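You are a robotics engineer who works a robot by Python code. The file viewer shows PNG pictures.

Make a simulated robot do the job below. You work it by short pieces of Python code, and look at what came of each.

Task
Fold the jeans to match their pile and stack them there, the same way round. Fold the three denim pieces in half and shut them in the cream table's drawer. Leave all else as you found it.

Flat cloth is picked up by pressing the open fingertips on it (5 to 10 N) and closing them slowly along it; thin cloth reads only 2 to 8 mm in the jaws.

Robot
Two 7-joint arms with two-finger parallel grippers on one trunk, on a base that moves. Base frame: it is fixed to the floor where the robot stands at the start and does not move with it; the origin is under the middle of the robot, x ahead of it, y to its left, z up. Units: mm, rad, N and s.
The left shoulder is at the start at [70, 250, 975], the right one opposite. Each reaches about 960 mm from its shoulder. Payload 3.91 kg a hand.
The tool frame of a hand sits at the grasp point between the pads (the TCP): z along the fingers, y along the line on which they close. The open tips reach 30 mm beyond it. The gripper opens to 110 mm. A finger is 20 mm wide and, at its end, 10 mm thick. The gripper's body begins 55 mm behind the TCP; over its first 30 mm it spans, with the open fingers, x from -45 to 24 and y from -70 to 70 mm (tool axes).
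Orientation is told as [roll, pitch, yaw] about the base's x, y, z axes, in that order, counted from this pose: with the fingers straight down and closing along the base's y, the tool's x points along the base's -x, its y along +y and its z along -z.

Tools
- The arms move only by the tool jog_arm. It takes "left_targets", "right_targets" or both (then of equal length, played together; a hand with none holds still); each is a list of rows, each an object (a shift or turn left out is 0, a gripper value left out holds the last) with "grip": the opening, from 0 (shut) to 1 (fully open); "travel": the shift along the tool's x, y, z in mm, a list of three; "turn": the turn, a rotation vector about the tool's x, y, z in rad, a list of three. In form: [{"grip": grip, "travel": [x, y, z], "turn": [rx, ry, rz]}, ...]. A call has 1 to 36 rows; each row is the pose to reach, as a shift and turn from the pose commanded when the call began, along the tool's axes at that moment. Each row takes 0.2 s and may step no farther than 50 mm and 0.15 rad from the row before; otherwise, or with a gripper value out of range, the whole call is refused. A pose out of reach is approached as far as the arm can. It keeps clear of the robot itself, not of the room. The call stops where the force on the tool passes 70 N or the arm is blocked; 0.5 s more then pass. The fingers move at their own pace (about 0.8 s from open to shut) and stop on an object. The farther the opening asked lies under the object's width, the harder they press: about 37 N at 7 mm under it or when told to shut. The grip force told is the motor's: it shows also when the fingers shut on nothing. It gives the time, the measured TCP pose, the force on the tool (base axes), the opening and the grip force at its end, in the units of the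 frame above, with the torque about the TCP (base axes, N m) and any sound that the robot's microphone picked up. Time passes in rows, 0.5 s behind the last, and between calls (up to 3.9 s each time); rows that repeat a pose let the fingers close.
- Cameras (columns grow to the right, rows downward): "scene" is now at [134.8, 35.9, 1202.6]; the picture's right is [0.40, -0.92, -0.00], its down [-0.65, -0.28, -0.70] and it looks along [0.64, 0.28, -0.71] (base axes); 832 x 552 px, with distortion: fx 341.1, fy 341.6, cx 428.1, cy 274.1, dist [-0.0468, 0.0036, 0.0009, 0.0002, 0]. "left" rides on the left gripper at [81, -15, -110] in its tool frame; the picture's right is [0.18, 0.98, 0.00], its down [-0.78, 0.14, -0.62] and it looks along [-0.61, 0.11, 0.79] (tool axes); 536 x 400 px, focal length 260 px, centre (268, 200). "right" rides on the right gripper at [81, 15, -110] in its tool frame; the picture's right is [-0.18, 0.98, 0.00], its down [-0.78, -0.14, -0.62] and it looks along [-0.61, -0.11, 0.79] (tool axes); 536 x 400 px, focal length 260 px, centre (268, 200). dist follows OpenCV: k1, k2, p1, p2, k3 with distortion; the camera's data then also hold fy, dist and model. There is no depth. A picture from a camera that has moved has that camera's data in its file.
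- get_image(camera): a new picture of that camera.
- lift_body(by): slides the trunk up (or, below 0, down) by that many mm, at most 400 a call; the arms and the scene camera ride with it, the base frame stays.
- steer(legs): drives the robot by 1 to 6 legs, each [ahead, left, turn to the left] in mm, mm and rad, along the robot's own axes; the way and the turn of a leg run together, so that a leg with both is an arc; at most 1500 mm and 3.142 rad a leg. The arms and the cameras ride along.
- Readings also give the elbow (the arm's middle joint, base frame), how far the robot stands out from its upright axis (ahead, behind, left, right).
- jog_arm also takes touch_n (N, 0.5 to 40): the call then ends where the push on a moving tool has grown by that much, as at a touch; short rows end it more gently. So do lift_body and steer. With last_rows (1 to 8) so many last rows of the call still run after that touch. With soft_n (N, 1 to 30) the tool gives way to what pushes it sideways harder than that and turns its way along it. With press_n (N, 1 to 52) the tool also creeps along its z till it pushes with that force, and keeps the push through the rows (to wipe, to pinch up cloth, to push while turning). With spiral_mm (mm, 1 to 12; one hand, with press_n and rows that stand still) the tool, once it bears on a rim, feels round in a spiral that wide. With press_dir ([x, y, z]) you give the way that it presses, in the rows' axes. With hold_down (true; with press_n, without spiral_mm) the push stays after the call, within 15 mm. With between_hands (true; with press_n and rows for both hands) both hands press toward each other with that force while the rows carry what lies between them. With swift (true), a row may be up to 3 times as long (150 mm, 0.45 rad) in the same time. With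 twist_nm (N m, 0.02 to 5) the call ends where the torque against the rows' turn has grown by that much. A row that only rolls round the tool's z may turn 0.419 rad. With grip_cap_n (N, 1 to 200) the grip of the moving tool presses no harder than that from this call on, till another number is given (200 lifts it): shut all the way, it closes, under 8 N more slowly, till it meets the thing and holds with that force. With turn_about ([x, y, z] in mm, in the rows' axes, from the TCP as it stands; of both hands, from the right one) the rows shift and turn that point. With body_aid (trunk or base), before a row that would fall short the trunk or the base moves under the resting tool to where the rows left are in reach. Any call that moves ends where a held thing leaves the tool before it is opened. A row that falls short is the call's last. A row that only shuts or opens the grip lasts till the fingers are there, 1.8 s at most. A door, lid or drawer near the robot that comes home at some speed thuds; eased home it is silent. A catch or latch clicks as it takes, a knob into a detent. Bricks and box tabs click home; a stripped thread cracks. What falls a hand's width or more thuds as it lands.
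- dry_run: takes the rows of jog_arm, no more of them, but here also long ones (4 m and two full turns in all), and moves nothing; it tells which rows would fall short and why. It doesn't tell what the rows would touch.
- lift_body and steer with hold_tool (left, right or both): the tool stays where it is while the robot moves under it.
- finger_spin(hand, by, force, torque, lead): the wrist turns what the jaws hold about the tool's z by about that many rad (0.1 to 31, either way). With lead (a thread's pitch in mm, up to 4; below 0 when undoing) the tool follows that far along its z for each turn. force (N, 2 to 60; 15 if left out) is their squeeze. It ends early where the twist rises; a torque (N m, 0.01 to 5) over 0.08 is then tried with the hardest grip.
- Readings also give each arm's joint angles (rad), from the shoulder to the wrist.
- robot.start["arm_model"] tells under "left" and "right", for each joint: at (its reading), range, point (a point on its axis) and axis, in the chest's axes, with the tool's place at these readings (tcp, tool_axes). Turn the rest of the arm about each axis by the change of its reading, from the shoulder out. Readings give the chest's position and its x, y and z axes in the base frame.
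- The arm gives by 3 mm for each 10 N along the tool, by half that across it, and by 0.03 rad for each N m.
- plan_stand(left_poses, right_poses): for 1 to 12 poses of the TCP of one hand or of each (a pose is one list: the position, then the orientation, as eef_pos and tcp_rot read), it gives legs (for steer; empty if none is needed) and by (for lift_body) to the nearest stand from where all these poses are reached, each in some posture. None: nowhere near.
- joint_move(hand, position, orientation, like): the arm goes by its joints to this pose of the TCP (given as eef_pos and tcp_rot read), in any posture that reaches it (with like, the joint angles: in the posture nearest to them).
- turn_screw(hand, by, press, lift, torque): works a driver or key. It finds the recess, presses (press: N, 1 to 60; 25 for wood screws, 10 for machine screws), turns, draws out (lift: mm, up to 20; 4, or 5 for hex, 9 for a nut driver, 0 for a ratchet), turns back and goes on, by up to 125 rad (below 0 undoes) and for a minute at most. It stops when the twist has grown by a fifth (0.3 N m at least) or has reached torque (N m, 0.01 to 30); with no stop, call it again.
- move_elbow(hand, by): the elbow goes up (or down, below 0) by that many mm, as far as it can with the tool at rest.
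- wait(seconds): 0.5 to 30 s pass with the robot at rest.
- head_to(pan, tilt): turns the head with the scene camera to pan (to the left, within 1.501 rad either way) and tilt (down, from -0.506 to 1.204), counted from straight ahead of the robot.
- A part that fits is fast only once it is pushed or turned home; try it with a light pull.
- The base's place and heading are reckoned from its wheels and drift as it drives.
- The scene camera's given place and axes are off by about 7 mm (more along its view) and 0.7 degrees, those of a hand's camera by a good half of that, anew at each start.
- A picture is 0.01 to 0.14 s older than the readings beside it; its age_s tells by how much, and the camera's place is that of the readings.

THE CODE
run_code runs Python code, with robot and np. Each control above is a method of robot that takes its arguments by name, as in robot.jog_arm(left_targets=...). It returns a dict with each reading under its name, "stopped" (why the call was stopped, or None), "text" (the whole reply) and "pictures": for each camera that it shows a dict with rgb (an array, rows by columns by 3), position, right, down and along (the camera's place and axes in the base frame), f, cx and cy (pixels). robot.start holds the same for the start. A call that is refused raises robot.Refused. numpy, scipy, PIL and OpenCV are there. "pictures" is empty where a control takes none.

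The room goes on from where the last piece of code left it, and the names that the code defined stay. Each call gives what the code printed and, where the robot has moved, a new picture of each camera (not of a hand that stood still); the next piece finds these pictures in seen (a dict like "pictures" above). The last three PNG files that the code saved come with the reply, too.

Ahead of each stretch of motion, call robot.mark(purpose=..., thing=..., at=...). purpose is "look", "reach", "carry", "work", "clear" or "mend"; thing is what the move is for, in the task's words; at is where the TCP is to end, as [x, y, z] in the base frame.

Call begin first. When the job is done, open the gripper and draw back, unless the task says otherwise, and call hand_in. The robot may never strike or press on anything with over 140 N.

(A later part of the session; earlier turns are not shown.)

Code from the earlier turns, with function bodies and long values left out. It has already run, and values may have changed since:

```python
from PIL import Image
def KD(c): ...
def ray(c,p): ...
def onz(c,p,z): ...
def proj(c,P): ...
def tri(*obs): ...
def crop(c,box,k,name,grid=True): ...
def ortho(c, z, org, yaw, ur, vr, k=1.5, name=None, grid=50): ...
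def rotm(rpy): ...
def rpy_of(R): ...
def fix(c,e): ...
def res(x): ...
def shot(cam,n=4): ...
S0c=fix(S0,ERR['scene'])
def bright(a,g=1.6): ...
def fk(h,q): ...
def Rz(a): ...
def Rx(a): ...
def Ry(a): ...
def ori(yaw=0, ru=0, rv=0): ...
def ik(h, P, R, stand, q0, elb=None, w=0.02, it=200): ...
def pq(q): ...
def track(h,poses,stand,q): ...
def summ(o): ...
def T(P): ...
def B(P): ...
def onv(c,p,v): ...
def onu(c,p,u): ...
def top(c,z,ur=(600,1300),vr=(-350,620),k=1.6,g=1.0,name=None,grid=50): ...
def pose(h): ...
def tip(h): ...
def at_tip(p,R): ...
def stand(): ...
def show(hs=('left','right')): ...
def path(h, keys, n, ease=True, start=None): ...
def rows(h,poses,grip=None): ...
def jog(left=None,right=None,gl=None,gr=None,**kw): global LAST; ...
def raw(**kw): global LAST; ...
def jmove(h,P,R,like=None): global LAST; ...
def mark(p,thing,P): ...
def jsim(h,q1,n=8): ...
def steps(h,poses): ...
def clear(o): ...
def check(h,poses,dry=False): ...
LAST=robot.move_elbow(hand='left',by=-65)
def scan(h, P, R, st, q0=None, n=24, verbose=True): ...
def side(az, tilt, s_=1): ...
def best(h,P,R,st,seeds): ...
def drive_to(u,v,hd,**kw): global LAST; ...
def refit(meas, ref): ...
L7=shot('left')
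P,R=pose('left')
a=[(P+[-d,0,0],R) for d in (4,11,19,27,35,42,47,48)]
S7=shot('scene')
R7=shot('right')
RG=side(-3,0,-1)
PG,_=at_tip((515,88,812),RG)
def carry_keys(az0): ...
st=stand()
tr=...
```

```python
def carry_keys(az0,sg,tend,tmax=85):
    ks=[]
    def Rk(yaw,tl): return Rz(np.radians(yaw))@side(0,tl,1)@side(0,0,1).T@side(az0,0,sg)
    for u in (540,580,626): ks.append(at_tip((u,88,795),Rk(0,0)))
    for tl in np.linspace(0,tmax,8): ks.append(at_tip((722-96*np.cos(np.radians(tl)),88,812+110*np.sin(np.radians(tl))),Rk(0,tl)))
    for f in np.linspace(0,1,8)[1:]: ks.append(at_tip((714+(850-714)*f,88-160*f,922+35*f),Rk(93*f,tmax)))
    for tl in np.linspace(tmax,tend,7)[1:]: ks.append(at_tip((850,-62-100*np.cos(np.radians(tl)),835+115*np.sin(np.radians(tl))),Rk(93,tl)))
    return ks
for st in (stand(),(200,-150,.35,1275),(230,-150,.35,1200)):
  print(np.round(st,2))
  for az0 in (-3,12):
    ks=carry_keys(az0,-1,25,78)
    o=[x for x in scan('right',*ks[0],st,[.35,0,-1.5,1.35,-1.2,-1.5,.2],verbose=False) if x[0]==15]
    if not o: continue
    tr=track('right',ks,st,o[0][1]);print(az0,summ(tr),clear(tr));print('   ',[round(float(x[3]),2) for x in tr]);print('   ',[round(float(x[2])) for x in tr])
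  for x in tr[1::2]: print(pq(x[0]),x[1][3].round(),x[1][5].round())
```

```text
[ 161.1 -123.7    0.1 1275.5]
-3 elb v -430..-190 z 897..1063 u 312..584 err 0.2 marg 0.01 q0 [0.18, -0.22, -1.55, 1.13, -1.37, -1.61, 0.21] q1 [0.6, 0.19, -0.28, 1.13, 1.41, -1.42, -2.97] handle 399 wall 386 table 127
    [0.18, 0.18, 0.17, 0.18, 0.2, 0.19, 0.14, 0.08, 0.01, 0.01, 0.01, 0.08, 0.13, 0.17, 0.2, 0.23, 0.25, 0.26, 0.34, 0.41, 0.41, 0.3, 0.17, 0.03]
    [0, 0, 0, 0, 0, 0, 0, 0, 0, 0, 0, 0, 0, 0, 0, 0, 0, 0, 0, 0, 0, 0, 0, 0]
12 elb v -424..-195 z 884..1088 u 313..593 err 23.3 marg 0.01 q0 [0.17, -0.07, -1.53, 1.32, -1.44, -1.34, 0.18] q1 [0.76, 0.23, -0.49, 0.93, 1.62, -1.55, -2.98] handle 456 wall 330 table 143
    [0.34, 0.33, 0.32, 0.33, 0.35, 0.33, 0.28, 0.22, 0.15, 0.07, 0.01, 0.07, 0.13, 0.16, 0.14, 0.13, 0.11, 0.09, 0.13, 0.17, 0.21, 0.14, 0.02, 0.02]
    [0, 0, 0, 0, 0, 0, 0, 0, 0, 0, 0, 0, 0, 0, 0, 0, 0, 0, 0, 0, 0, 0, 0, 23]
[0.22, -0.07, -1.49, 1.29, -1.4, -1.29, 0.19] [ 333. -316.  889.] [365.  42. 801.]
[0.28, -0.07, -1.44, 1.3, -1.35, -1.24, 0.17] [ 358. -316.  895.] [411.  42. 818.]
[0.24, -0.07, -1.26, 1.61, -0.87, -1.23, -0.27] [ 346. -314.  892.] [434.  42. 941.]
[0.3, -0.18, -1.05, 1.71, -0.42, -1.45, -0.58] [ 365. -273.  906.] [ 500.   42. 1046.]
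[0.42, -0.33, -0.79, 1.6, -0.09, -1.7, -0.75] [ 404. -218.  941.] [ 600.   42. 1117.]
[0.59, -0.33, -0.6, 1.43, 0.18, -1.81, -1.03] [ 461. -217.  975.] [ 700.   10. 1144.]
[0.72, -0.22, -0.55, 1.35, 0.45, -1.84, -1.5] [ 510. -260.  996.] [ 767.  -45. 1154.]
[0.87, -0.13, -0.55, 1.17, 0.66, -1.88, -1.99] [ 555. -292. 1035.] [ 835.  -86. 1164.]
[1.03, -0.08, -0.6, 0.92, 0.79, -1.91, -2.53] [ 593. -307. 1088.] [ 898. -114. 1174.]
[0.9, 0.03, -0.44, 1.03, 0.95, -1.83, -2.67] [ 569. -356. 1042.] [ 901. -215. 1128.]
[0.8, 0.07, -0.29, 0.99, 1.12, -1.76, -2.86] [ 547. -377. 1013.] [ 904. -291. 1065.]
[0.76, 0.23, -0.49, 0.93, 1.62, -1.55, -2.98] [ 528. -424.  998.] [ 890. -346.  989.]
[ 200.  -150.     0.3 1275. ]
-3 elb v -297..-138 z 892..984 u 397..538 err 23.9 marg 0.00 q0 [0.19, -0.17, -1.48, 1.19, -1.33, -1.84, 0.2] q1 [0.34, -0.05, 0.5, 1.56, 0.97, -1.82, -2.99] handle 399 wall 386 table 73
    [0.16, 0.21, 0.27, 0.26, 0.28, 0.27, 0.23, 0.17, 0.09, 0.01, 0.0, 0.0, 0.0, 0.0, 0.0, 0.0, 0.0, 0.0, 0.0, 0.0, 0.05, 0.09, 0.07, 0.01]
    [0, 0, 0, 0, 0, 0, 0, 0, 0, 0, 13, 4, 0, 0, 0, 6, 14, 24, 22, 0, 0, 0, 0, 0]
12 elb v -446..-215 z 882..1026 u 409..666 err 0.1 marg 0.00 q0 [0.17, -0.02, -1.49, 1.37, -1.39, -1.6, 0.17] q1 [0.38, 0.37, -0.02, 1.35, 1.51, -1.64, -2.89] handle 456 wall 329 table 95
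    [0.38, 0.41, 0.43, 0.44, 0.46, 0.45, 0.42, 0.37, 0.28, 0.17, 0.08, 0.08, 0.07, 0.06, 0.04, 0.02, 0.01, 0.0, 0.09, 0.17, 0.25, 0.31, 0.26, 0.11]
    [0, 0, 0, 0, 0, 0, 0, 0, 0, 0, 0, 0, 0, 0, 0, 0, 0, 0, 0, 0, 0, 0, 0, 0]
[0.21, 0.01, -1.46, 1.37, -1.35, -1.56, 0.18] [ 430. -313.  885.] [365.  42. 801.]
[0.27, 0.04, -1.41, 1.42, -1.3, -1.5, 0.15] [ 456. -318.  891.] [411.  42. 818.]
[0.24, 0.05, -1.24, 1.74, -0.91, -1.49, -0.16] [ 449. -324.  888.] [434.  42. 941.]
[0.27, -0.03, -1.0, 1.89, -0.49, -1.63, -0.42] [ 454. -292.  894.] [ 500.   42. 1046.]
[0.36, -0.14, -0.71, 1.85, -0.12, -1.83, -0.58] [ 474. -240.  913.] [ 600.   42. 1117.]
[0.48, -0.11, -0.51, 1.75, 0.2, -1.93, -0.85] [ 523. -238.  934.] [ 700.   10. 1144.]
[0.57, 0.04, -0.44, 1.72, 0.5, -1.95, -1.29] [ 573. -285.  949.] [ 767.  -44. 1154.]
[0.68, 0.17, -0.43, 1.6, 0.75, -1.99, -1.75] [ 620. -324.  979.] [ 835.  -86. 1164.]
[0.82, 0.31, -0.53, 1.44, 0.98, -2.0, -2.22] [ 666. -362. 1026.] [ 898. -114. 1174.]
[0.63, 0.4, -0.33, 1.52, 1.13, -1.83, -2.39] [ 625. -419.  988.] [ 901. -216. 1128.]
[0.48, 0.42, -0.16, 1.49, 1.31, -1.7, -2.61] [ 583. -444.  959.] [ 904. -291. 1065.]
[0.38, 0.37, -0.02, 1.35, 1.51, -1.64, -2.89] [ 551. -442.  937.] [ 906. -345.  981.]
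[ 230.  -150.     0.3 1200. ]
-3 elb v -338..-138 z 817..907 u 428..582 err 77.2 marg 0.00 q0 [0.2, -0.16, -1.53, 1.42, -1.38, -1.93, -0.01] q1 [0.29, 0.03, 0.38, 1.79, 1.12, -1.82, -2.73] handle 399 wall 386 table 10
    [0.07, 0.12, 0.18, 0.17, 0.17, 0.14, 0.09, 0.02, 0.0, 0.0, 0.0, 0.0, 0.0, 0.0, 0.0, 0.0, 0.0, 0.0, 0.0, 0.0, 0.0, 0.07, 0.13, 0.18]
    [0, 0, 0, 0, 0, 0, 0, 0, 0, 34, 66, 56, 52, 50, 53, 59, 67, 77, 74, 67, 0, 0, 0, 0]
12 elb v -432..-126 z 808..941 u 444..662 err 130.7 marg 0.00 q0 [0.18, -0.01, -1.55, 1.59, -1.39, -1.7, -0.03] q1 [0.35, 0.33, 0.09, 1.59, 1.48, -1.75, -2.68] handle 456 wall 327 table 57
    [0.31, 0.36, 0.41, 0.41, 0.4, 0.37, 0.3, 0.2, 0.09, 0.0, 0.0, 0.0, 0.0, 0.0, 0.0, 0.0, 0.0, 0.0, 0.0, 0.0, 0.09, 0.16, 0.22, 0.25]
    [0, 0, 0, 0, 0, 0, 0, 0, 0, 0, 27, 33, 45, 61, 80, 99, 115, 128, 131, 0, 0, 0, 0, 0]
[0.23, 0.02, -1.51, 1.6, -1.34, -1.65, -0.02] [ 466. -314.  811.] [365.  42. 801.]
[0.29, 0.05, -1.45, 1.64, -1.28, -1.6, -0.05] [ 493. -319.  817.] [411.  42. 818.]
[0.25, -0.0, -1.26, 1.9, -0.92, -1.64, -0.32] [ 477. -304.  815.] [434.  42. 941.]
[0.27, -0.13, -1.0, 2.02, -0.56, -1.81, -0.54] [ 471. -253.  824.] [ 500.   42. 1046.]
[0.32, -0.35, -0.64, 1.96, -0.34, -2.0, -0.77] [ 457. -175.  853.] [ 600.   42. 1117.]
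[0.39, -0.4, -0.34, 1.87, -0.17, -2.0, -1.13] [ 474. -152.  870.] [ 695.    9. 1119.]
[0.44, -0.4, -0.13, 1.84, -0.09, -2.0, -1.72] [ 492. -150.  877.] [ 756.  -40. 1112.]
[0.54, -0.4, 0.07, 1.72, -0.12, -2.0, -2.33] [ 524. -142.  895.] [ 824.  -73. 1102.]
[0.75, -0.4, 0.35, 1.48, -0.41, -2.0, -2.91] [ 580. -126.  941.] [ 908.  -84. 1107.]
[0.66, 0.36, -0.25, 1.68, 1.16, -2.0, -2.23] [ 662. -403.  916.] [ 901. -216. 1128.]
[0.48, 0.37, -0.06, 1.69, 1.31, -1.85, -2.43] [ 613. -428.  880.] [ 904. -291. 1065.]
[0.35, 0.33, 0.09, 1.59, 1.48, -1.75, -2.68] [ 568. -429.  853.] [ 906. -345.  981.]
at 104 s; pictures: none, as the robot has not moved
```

```python
RG=side(4,0,-1);PG,_=at_tip((520,80,795),RG)
o=scan('right',PG,RG,stand(),[.35,0,-1.5,1.35,-1.2,-1.5,.2]);qG=[x for x in o if x[0]==15][0][1]
jsim('right',qG,10)
```

```text
0 [0.02, -0.14, -1.39, 1.26, -1.6, -1.38, 0.17] elb [ 255. -294.  883.] m 0.27 J2 handle 494 wall 490 table 283
   15 [0.17, -0.12, -1.59, 1.26, -1.4, -1.54, 0.18] elb [ 309. -296.  887.] m 0.28 J2 handle 494 wall 490 table 269
   30 [0.32, -0.14, -1.79, 1.26, -1.19, -1.69, 0.23] elb [ 362. -287.  902.] m 0.26 J2 handle 494 wall 490 table 223
   45 [0.46, -0.19, -1.98, 1.26, -0.97, -1.83, 0.3] elb [ 408. -268.  924.] m 0.18 J6 handle 494 wall 490 table 191
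   60 [0.6, -0.26, -2.16, 1.26, -0.72, -1.95, 0.42] elb [ 445. -240.  954.] m 0.06 J6 handle 494 wall 490 table 177
  tcp [ 504.6 -174.1  960. ] wr [ 423.7 -191.6 1131.1] elb [ 624.4 -487.5 1228.5]
  tcp [ 447.8 -101.8  912.7] wr [ 433.5 -155.4 1094.5] elb [ 620.1 -465.3 1174.6]
  tcp [392.8 -25.9 898.2] wr [ 437.7 -119.7 1057.2] elb [ 606.6 -443.2 1121.1]
  tcp [356.6  48.8 911.2] wr [ 436.5  -85.3 1019.6] elb [ 584.2 -421.3 1069.9]
  tcp [351.2 114.7 938.2] wr [429.8 -52.7 981.8] elb [ 553.3 -399.7 1022.4]
  tcp [378.2 162.6 960.8] wr [417.6 -22.5 944.1] elb [ 514.8 -378.2  980.3]
  tcp [427.2 184.3 961.7] wr [399.3   4.6 906.5] elb [ 469.7 -357.1  944.8]
  tcp [477.7 175.4 931.1] wr [374.3  28.4 869.5] elb [ 419.4 -336.3  917. ]
  tcp [505.2 137.3 872.3] wr [341.7  48.4 833.9] elb [ 365.4 -315.8  897.7]
  tcp [490.1  77.9 801. ] wr [300.5  64.5 801. ] elb [ 309.3 -295.7  887.5]
at 104 s; pictures: none, as the robot has not moved
```

```python
mark('reach','jeans',PG)
try:
    jmove('right',PG,RG,qG)
except robot.Refused as e: print('refused',e)
R8=shot('right');S8=shot('scene');crop(bright(R8['rgb'],1.3),(0,0,536,400),3,'a.png')
```

```text
t 109.0 stopped: None
right tcp [489.7  77.5 794.3] tip [519.6  79.7 794.2] z [1.0, 0.07, -0.0] F [ 0.7  0.9 -0.2] w 50.4 gf 0.2 elb [ 300.6 -297.4  885.2] q [0.15, -0.12, -1.57, 1.25, -1.43, -1.52, 0.19]
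at 109 s; pictures: scene, right, a.png
```

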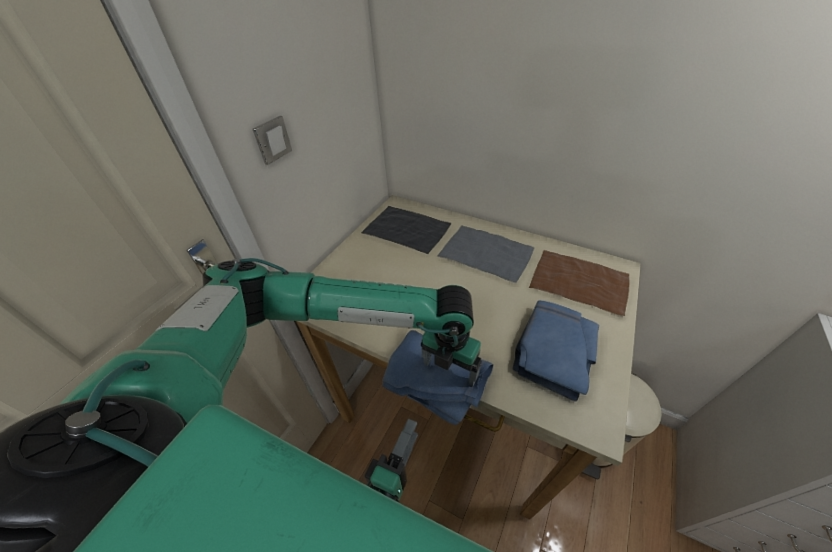

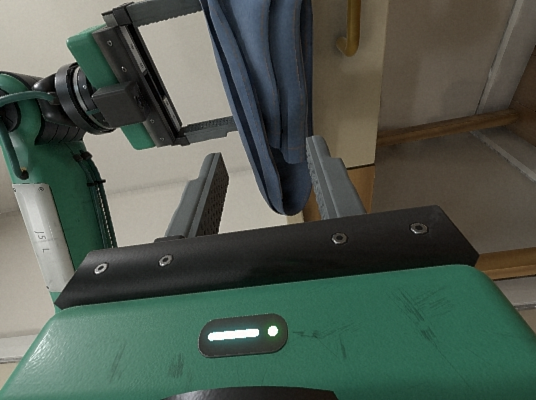

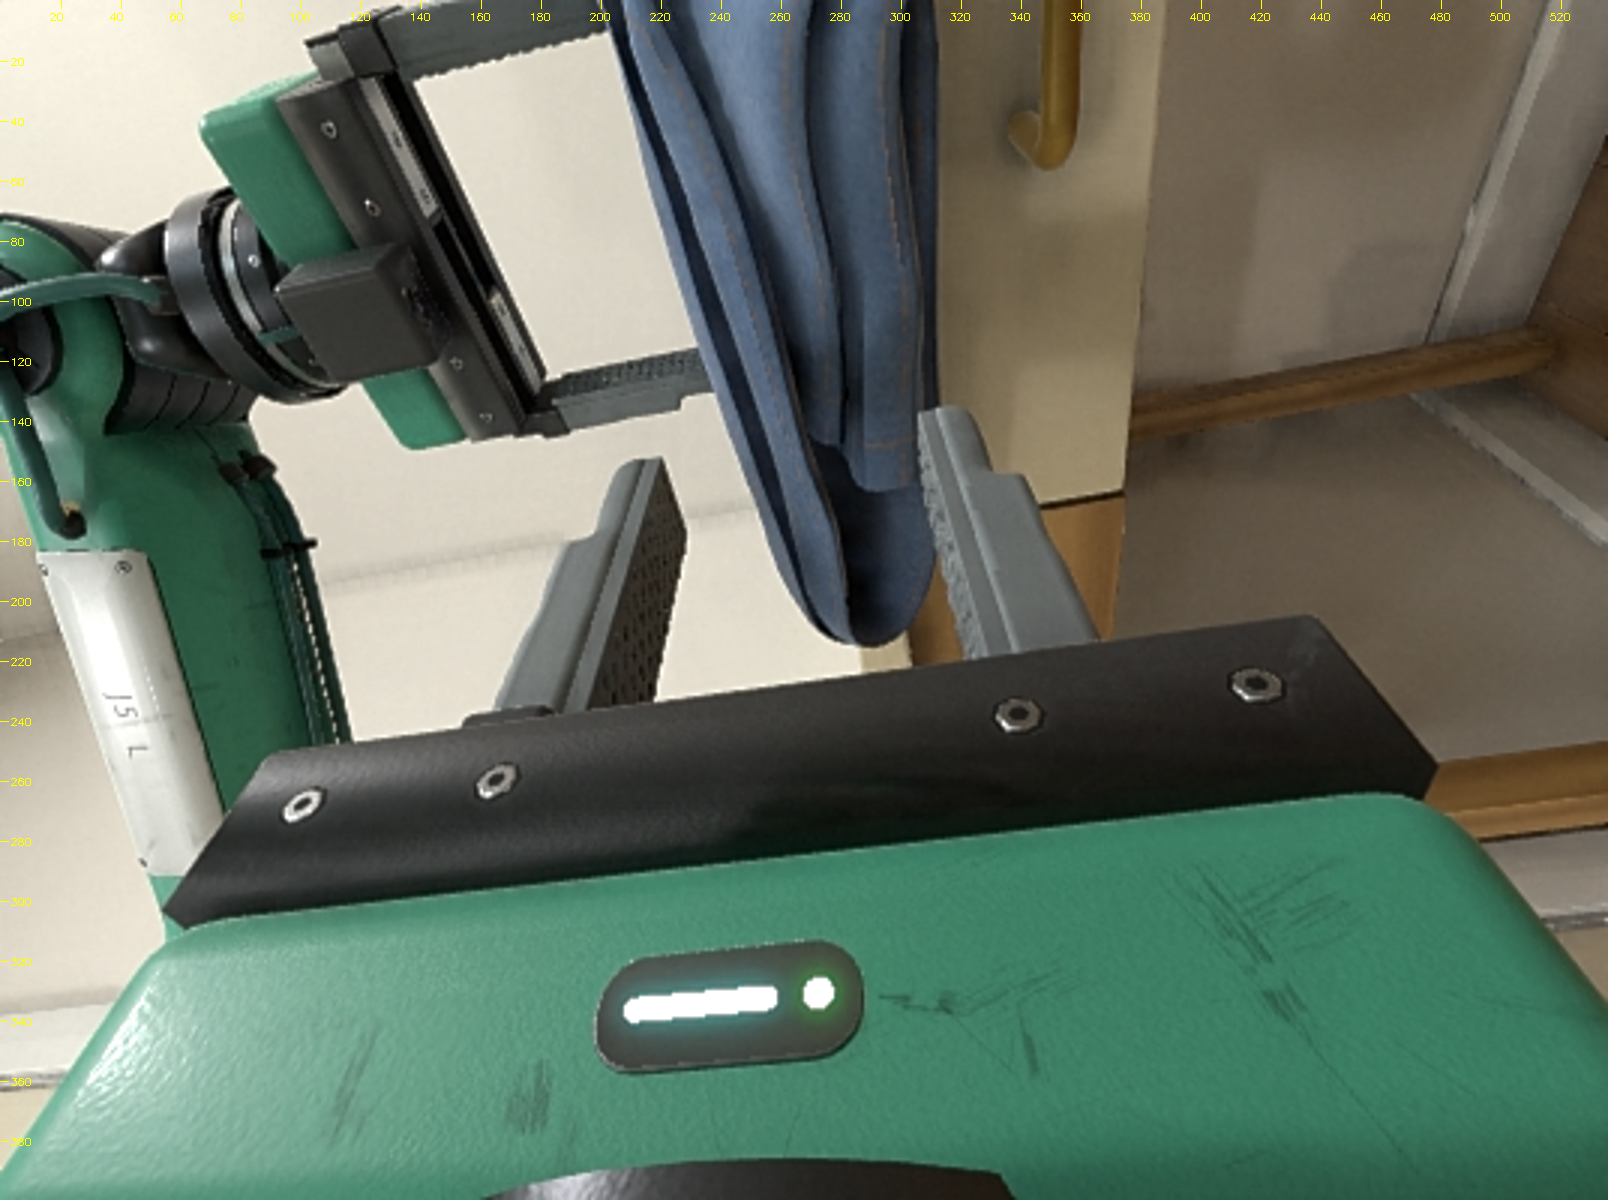

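```python
for p in [(311,40),(311,80),(311,120),(295,163),(275,148),(250,130),(230,80),(290,214)]:
    print(p,onu(R8,p,570),onu(R8,p,590),onu(R8,p,610))
print('handle corner',T(tri((R8,(351,49)),(S0c if False else S7,(447,406)))[0]), onu(R8,(351,49),624),onu(R8,(343,45),668))
print('drawer front', onu(R8,(374,164),668),onu(R8,(386,0),668))
print('slab',onu(R8,(288,220),634),onu(R8,(303,220),634))
crop(bright(S8['rgb'],1.9),(370,320,520,440),9,'a.png')
```

```text
(311, 40) [570.  29. 758.] [590.   33.3 755.6] [610.   37.5 753.3]
(311, 80) [570.   52.7 759.5] [590.   59.5 757.3] [610.   66.2 755.1]
(311, 120) [570.   81.5 761.4] [590.   91.4 759.4] [610.  101.3 757.3]
(295, 163) [570.  117.9 777.3] [590.  131.8 777. ] [610.  145.6 776.7]
(275, 148) [570.  100.4 791.8] [590.  112.4 793.1] [610.  124.3 794.4]
(250, 130) [570.   81.2 808.4] [590.   91.1 811.4] [610.  101.  814.5]
(230, 80) [570.   42.9 813.6] [590.   48.7 817.2] [610.   54.4 820.8]
(290, 214) [570.  178.6 788.8] [590.  199.  789.8] [610.  219.4 790.7]
handle corner [625.3  51.1 719.5] [624.   52.6 719.8] [668.   59.3 716.4]
drawer front [668.  206.1 673.8] [668.   31.  680.1]
slab [634.  255.1 796. ] [634.  259.  775.4]
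at 109 s; pictures: a.png
```

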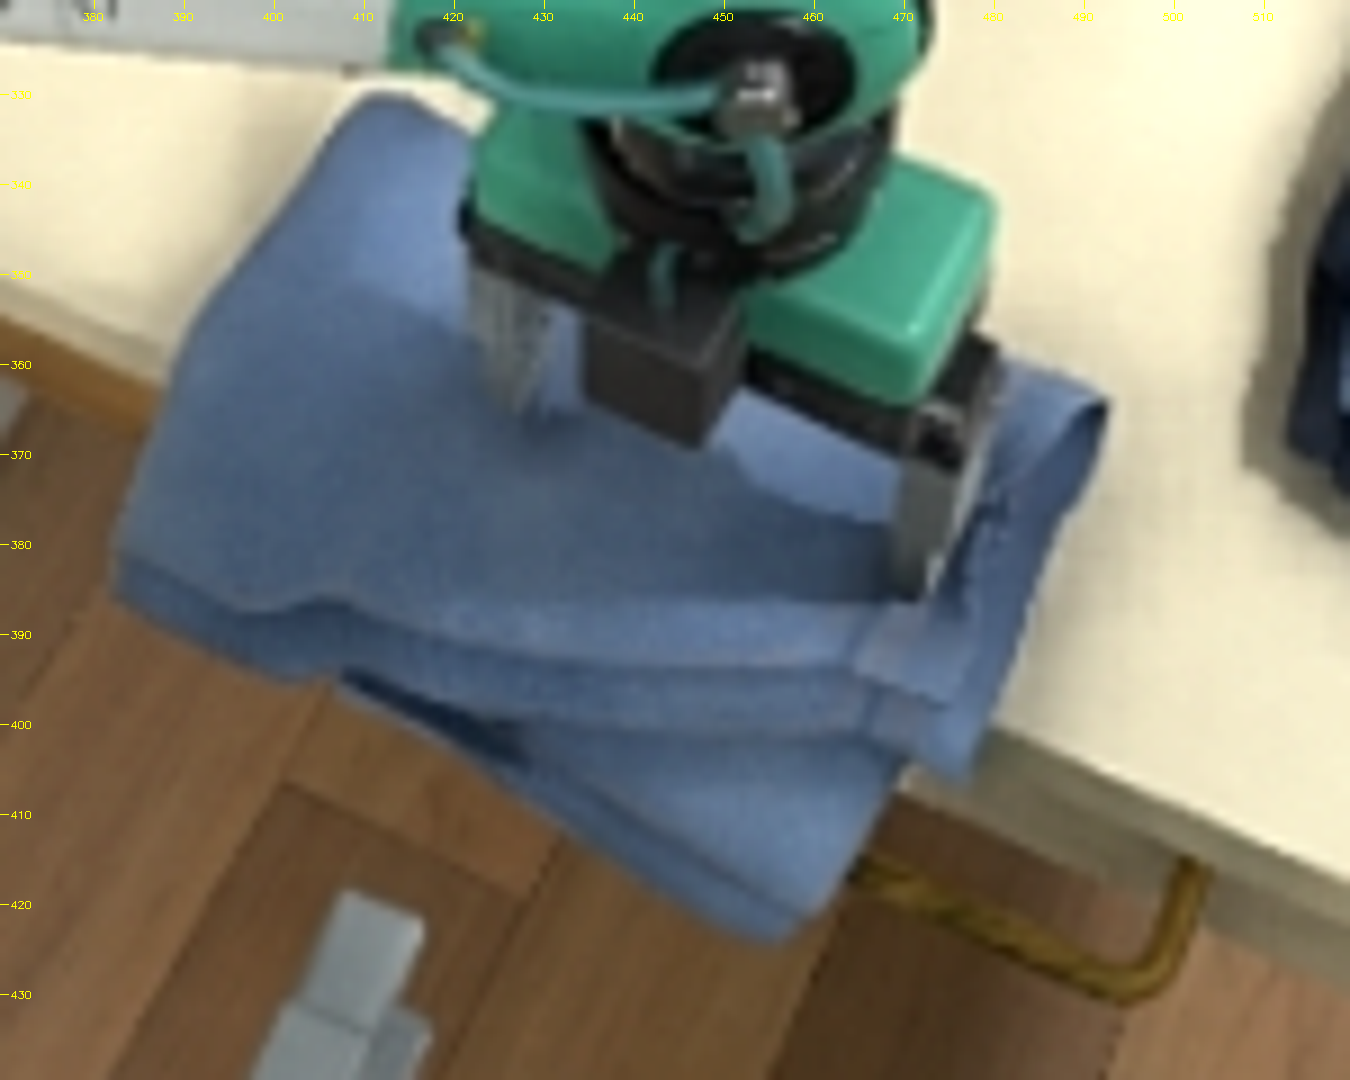

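```python
a=path('right',[at_tip((555,84,792),RG),at_tip((625,88,792),RG)],9)
mark('reach','jeans',a[-1][0])
jog(right=a,gr=[80,106]+[106]*7)
R8=shot('right');crop(bright(R8['rgb'],1.5),(100,0,450,260),4,'a.png')
print(onu(R8,(300,150),634))
```

```text
t 110.1 stopped: None
right tcp [520.3  82.  792.4] tip [550.2  84.1 792.3] z [1.0, 0.07, -0.0] F [ 0.5  0.8 -0.2] w 106.4 gf 0.0 elb [ 315.1 -291.3  888. ] q [0.19, -0.14, -1.53, 1.22, -1.4, -1.47, 0.21]
["right hand out of reach, approached as far as the arm can: row 4 (row 4: the arm would meet the robot's body; short by 15.0 mm and 0.0 rad)", "right joints allow a turn about the tool's z of: [0.698, -0.175]"]
[634.  131.4 768.1]
at 110 s; pictures: scene, right, a.png
```

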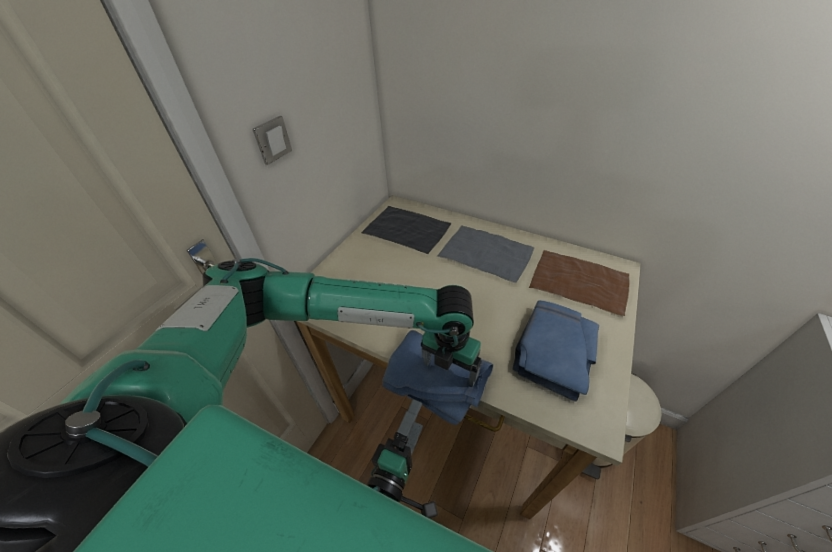

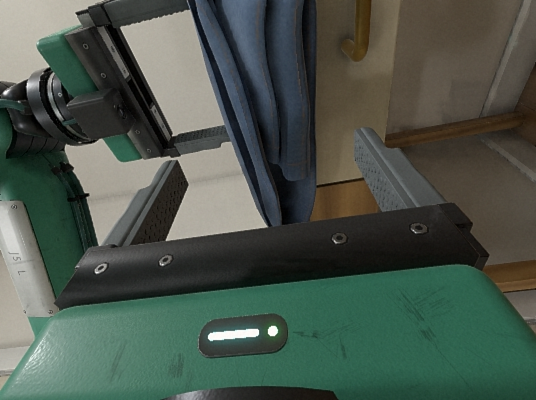

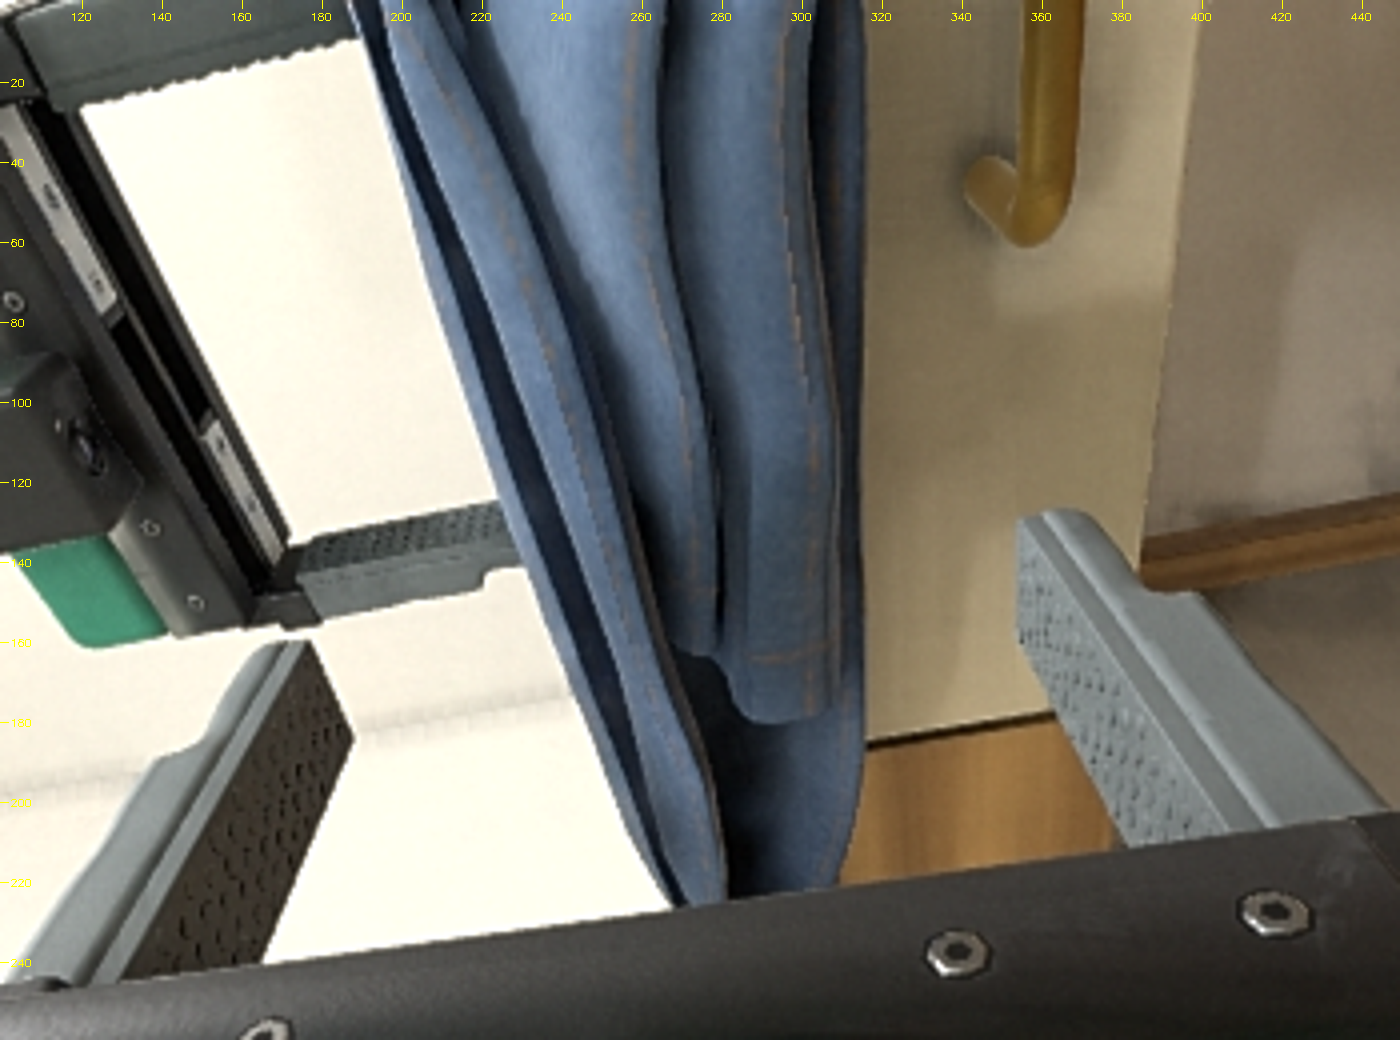

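```python
def dry(h,poses): return robot.dry_run(**{h+'_targets':rows(h,poses)})['text']
for nm,k in dict(fwd=[at_tip((625,88,792),RG)],fwd_right=[at_tip((625,60,792),RG)],back_left=[at_tip((540,100,792),RG)],az15=[at_tip((560,88,792),side(15,0,-1)),at_tip((625,88,792),side(15,0,-1))],up=[at_tip((560,88,830),RG)],low=[at_tip((625,88,760),RG)]).items():
    print(nm,dry('right',path('right',k,8)))
```

```text
fwd right hand would fall short: row 1, 2, 3, 4, 5, 6, 7, 8 (row 1: the arm would meet the robot's body; short by 6.0 mm and 0.0 rad; the last pose is in reach with the trunk moved by -50.0 mm; with body_aid the robot looks for a place from which the rows are in reach)
fwd_right every row is in reach
back_left right hand would fall short: row 2, 3, 4, 5, 6, 7, 8 (row 2: the arm would meet the robot's body; short by 4.0 mm and 0.0 rad; the last pose is in reach with the trunk moved by -150.0 mm; with body_aid the robot looks for a place from which the rows are in reach)
az15 every row is in reach
up every row is in reach
low right hand would fall short: row 1, 2, 3, 4, 5, 6, 7, 8 (row 1: the arm would meet the robot's body; short by 7.0 mm and 0.0 rad; the last pose is in reach with the trunk moved by -50.0 mm; with body_aid the robot looks for a place from which the rows are in reach)
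at 110 s; pictures: scene
```

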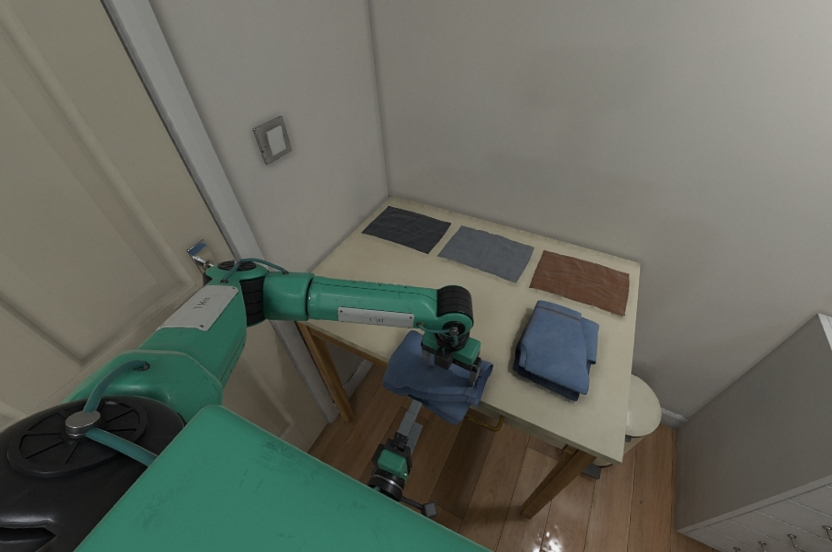

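```python
def carry_keys(az0,tend,tmax,vmid=88):
    ks=[]
    def Rk(yaw,tl): return Rz(np.radians(yaw))@side(0,tl,1)@side(0,0,1).T@side(az0,0,-1)
    for u in (560,624): ks.append(at_tip((u,88,795),Rk(0,0)))
    for tl in np.linspace(0,tmax,7): ks.append(at_tip((722-98*np.cos(np.radians(tl)),88+(vmid-88)*tl/tmax,812+110*np.sin(np.radians(tl))),Rk(25*(tl/tmax)**2,tl)))
    for f in np.linspace(0,1,7)[1:]: ks.append(at_tip((690+(850-690)*f,vmid+(-85-vmid)*f,915+45*f**.5),Rk(25+68*f,tmax)))
    for tl in np.linspace(tmax,tend,6)[1:]: ks.append(at_tip((850,-62-105*np.cos(np.radians(tl)),835+115*np.sin(np.radians(tl))*(tl-tend+12)/(tmax-tend+12)+15),Rk(93,tl)))
    return ks
Pl_,Rl_=pose('left')
for az0,tend,tmax,vm in ((12,28,70,80),(15,30,70,70),(10,28,65,70)):
    ks=carry_keys(az0,tend,tmax,vm)
    lf=[(Pl_,Rl_),(Pl_,Rl_),(Pl_+[0,0,60],Rl_),(Pl_+[40,300,100],Rl_)];lf+=[lf[-1]]*(len(ks)-4)
    ks=ks[:3]+[ks[2]]+ks[3:];lf+=[lf[-1]]
    print(az0,len(ks),robot.dry_run(right_targets=rows('right',ks),left_targets=rows('left',lf))['text'])
    tr=track('right',ks,stand(),LAST['right_joint angles']);print([round(float(x[3]),2) for x in tr],pq(tr[-1][0]))
```

```text
12 21 right hand would fall short: row 21 (row 21: joint 7 at its end (1 is at the shoulder); short by 14.0 mm and 0.122 rad; another posture of the arm reaches the last pose; with body_aid the robot looks for a place from which the rows are in reach)
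[0.34, 0.33, 0.34, 0.34, 0.37, 0.37, 0.36, 0.34, 0.31, 0.26, 0.32, 0.33, 0.32, 0.29, 0.26, 0.22, 0.28, 0.29, 0.16, 0.02, 0.02] [0.76, 0.24, -0.53, 0.92, 1.59, -1.53, -2.98]
15 21 right hand would fall short: row 21 (row 21: joint 7 at its end (1 is at the shoulder); short by 16.0 mm and 0.122 rad; another posture of the arm reaches the last pose; with body_aid the robot looks for a place from which the rows are in reach)
[0.37, 0.36, 0.37, 0.37, 0.4, 0.41, 0.41, 0.4, 0.38, 0.34, 0.39, 0.39, 0.37, 0.33, 0.28, 0.23, 0.29, 0.28, 0.16, 0.01, 0.01] [0.79, 0.2, -0.49, 0.87, 1.52, -1.61, -2.99]
10 21 right hand would fall short: row 21 (row 21: joint 7 at its end (1 is at the shoulder); short by 12.0 mm and 0.087 rad; another posture of the arm reaches the last pose; with body_aid the robot looks for a place from which the rows are in reach)
[0.32, 0.31, 0.32, 0.32, 0.35, 0.36, 0.36, 0.35, 0.33, 0.3, 0.36, 0.4, 0.39, 0.37, 0.33, 0.28, 0.34, 0.28, 0.16, 0.03, 0.03] [0.75, 0.26, -0.54, 0.95, 1.6, -1.49, -2.97]
at 110 s; pictures: scene
```

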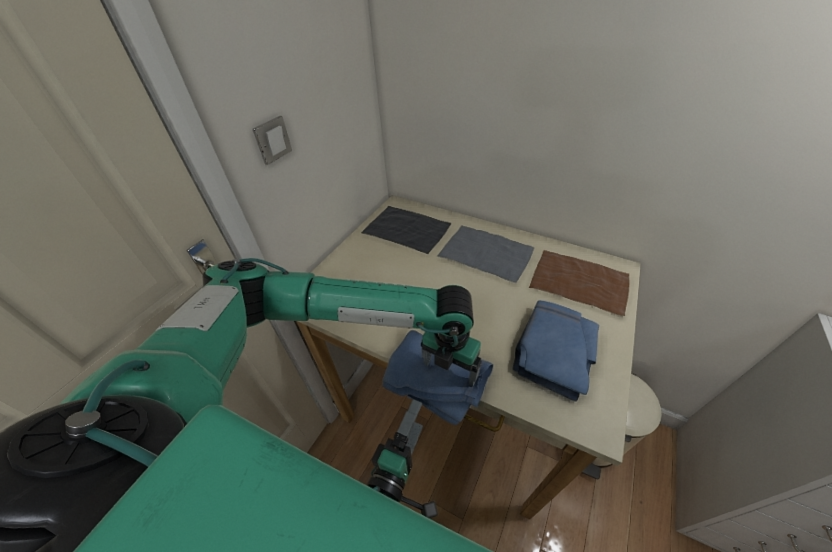

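```python
RG=side(12,0,-1)
a=path('right',[at_tip((562,80,792),RG),at_tip((623,90,792),RG)],7)
d=dry('right',a);print(d)
if d.startswith('every'):
    jog(right=a)
    R8=shot('right');crop(bright(R8['rgb'],1.5),(100,0,450,260),4,'a.png')
    S8=shot('scene');crop(bright(S8['rgb'],1.9),(370,320,520,440),9,'b.png')
```

```text
every row is in reach
t 111.9 stopped: None
right tcp [594.3  83.6 792.6] tip [623.7  89.7 792.6] z [0.98, 0.2, 0.0] F [ 0.7  1.  -0.3] w 106.4 gf 0.1 elb [ 366.9 -309.8  899. ] q [0.32, -0.08, -1.51, 1.22, -1.32, -1.28, 0.25]
["right joints allow a turn about the tool's z of: [2.618, -3.665]"]
at 112 s; pictures: scene, right, a.png, b.png
```

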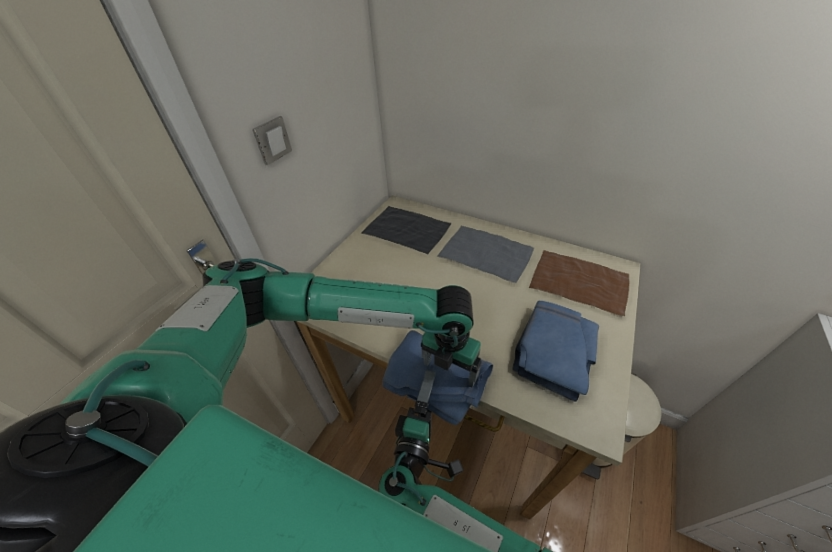

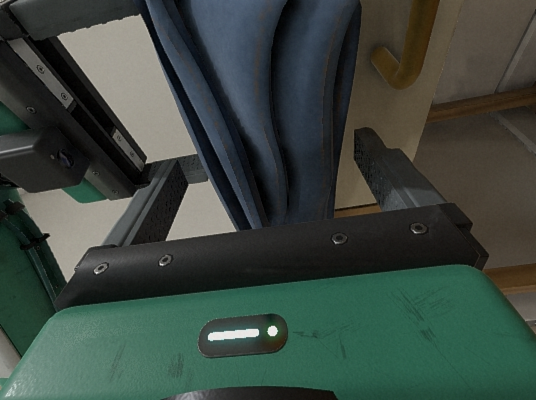

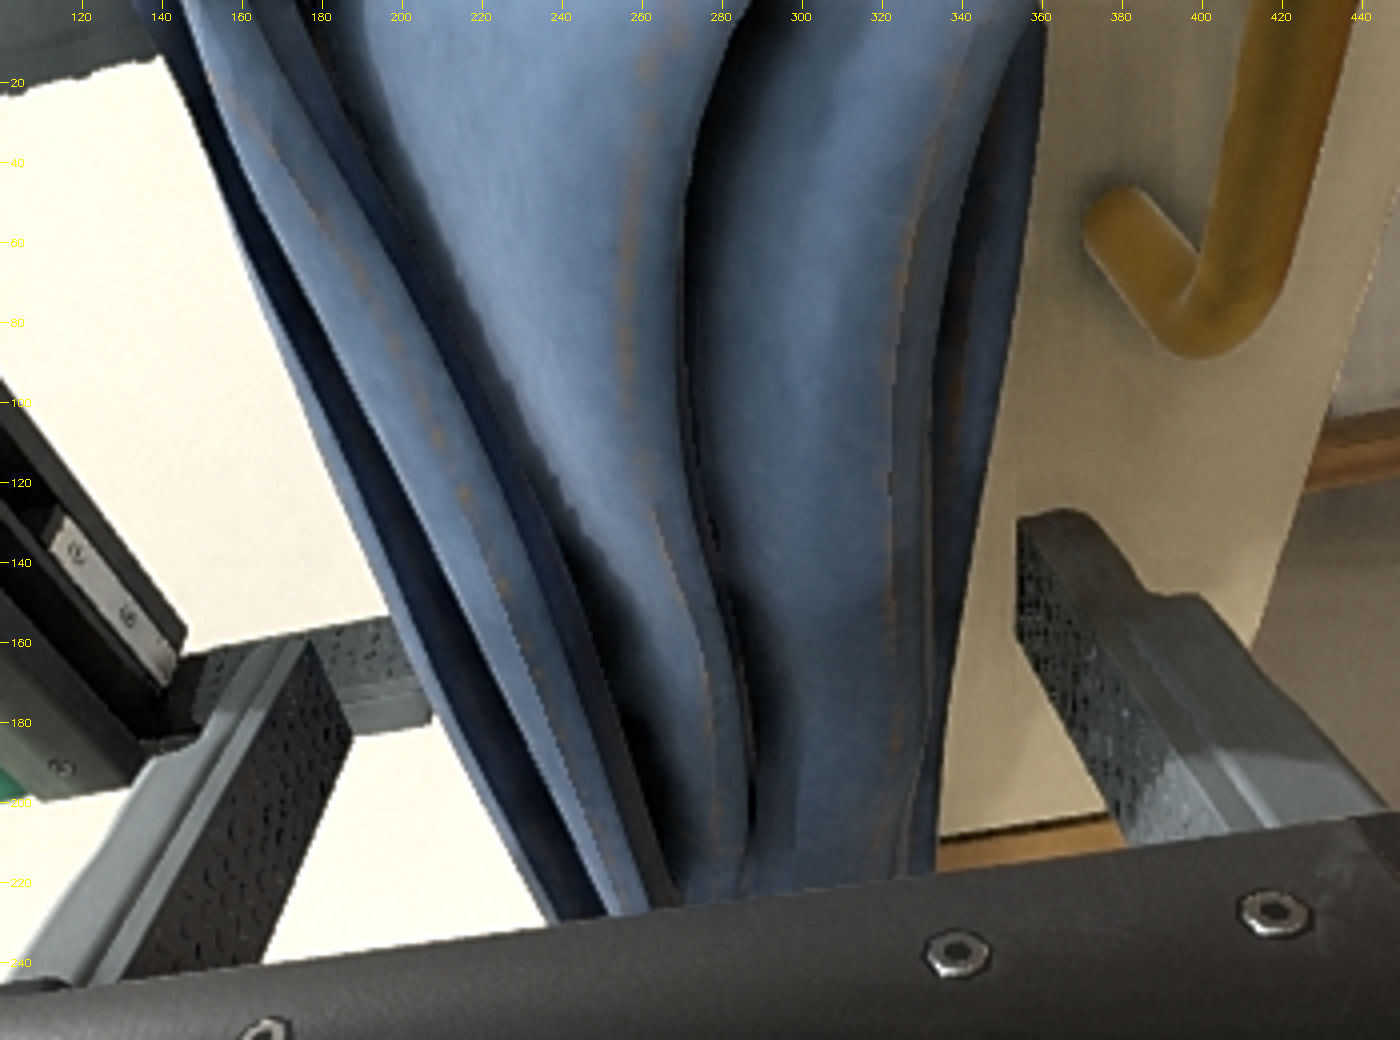

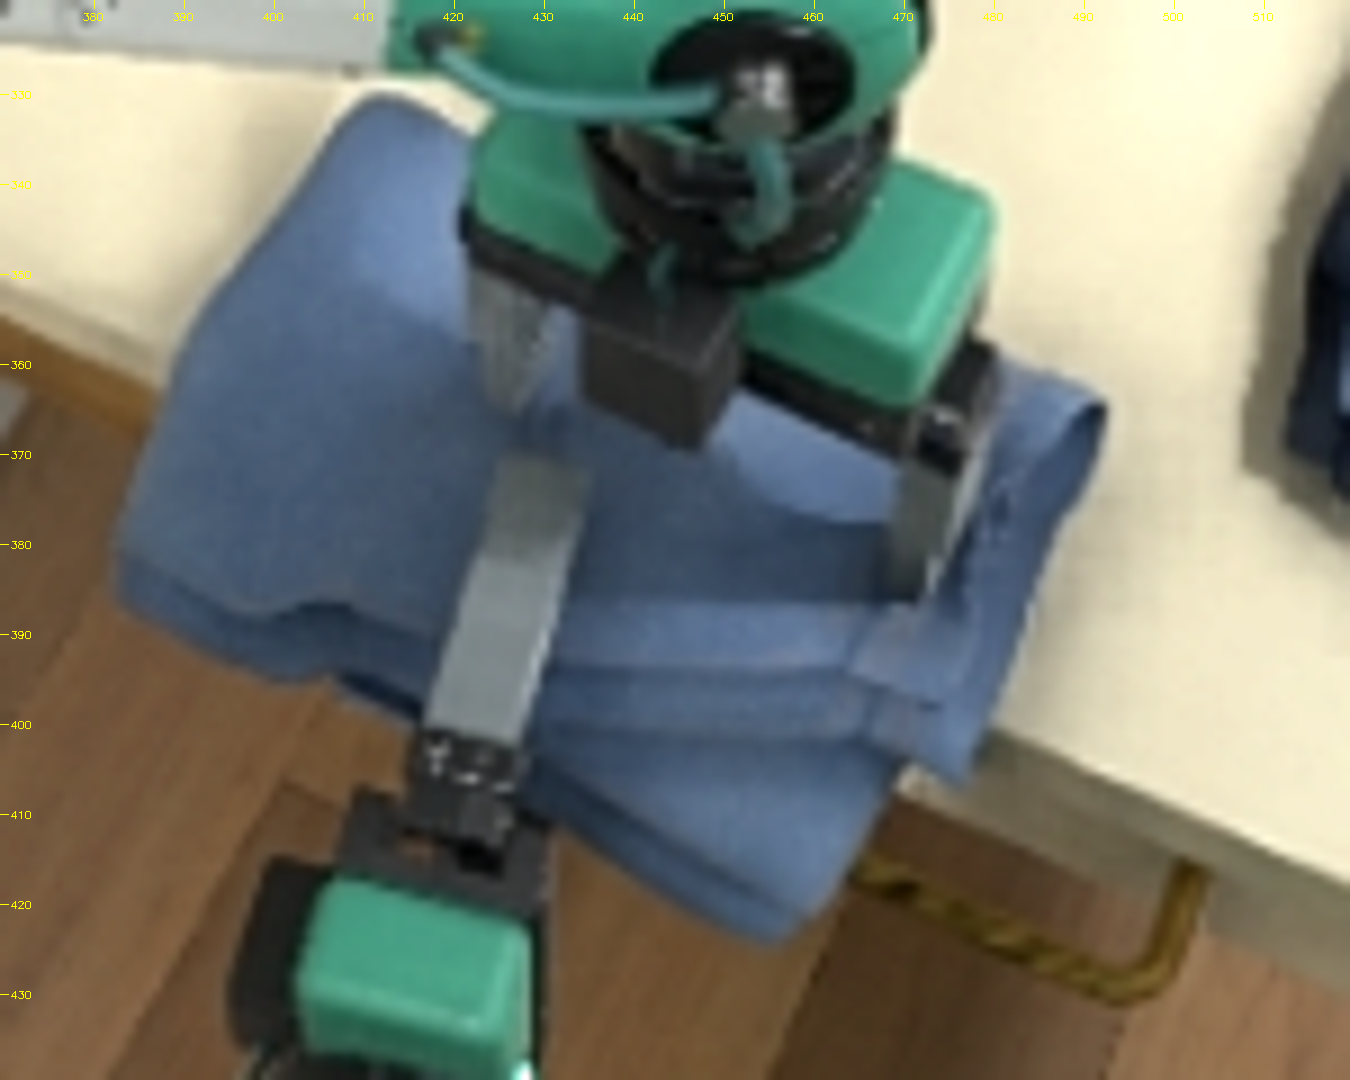

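```python
ks=[(628,793,96),(632,794,84),(630,796,78),(627,799,68),(625,802,58),(624,805,44),(624,808,30),(624,809,0),(624,809,0)]
a=[at_tip((u,90,z),RG) for u,z,g in ks]
d=dry('right',a);print(d)
if d.startswith('every'):
    mark('work','jeans',a[-1][0])
    jog(right=a,gr=[g for u,z,g in ks])
    R8=shot('right');crop(bright(R8['rgb'],1.5),(100,0,450,260),4,'a.png')
    S8=shot('scene');crop(bright(S8['rgb'],1.9),(370,320,520,440),9,'b.png')
```

```text
every row is in reach
t 114.3 stopped: None
right tcp [593.9  83.5 808.4] tip [623.2  89.6 808.4] z [0.98, 0.2, 0.0] F [ 1.4  0.3 -1.1] w 13.2 gf 35.7 elb [ 367.6 -314.3  897.8] q [0.32, -0.07, -1.5, 1.28, -1.31, -1.28, 0.2]
["right joints allow a turn about the tool's z of: [2.793, -3.665]"]
at 115 s; pictures: scene, right, a.png, b.png
```

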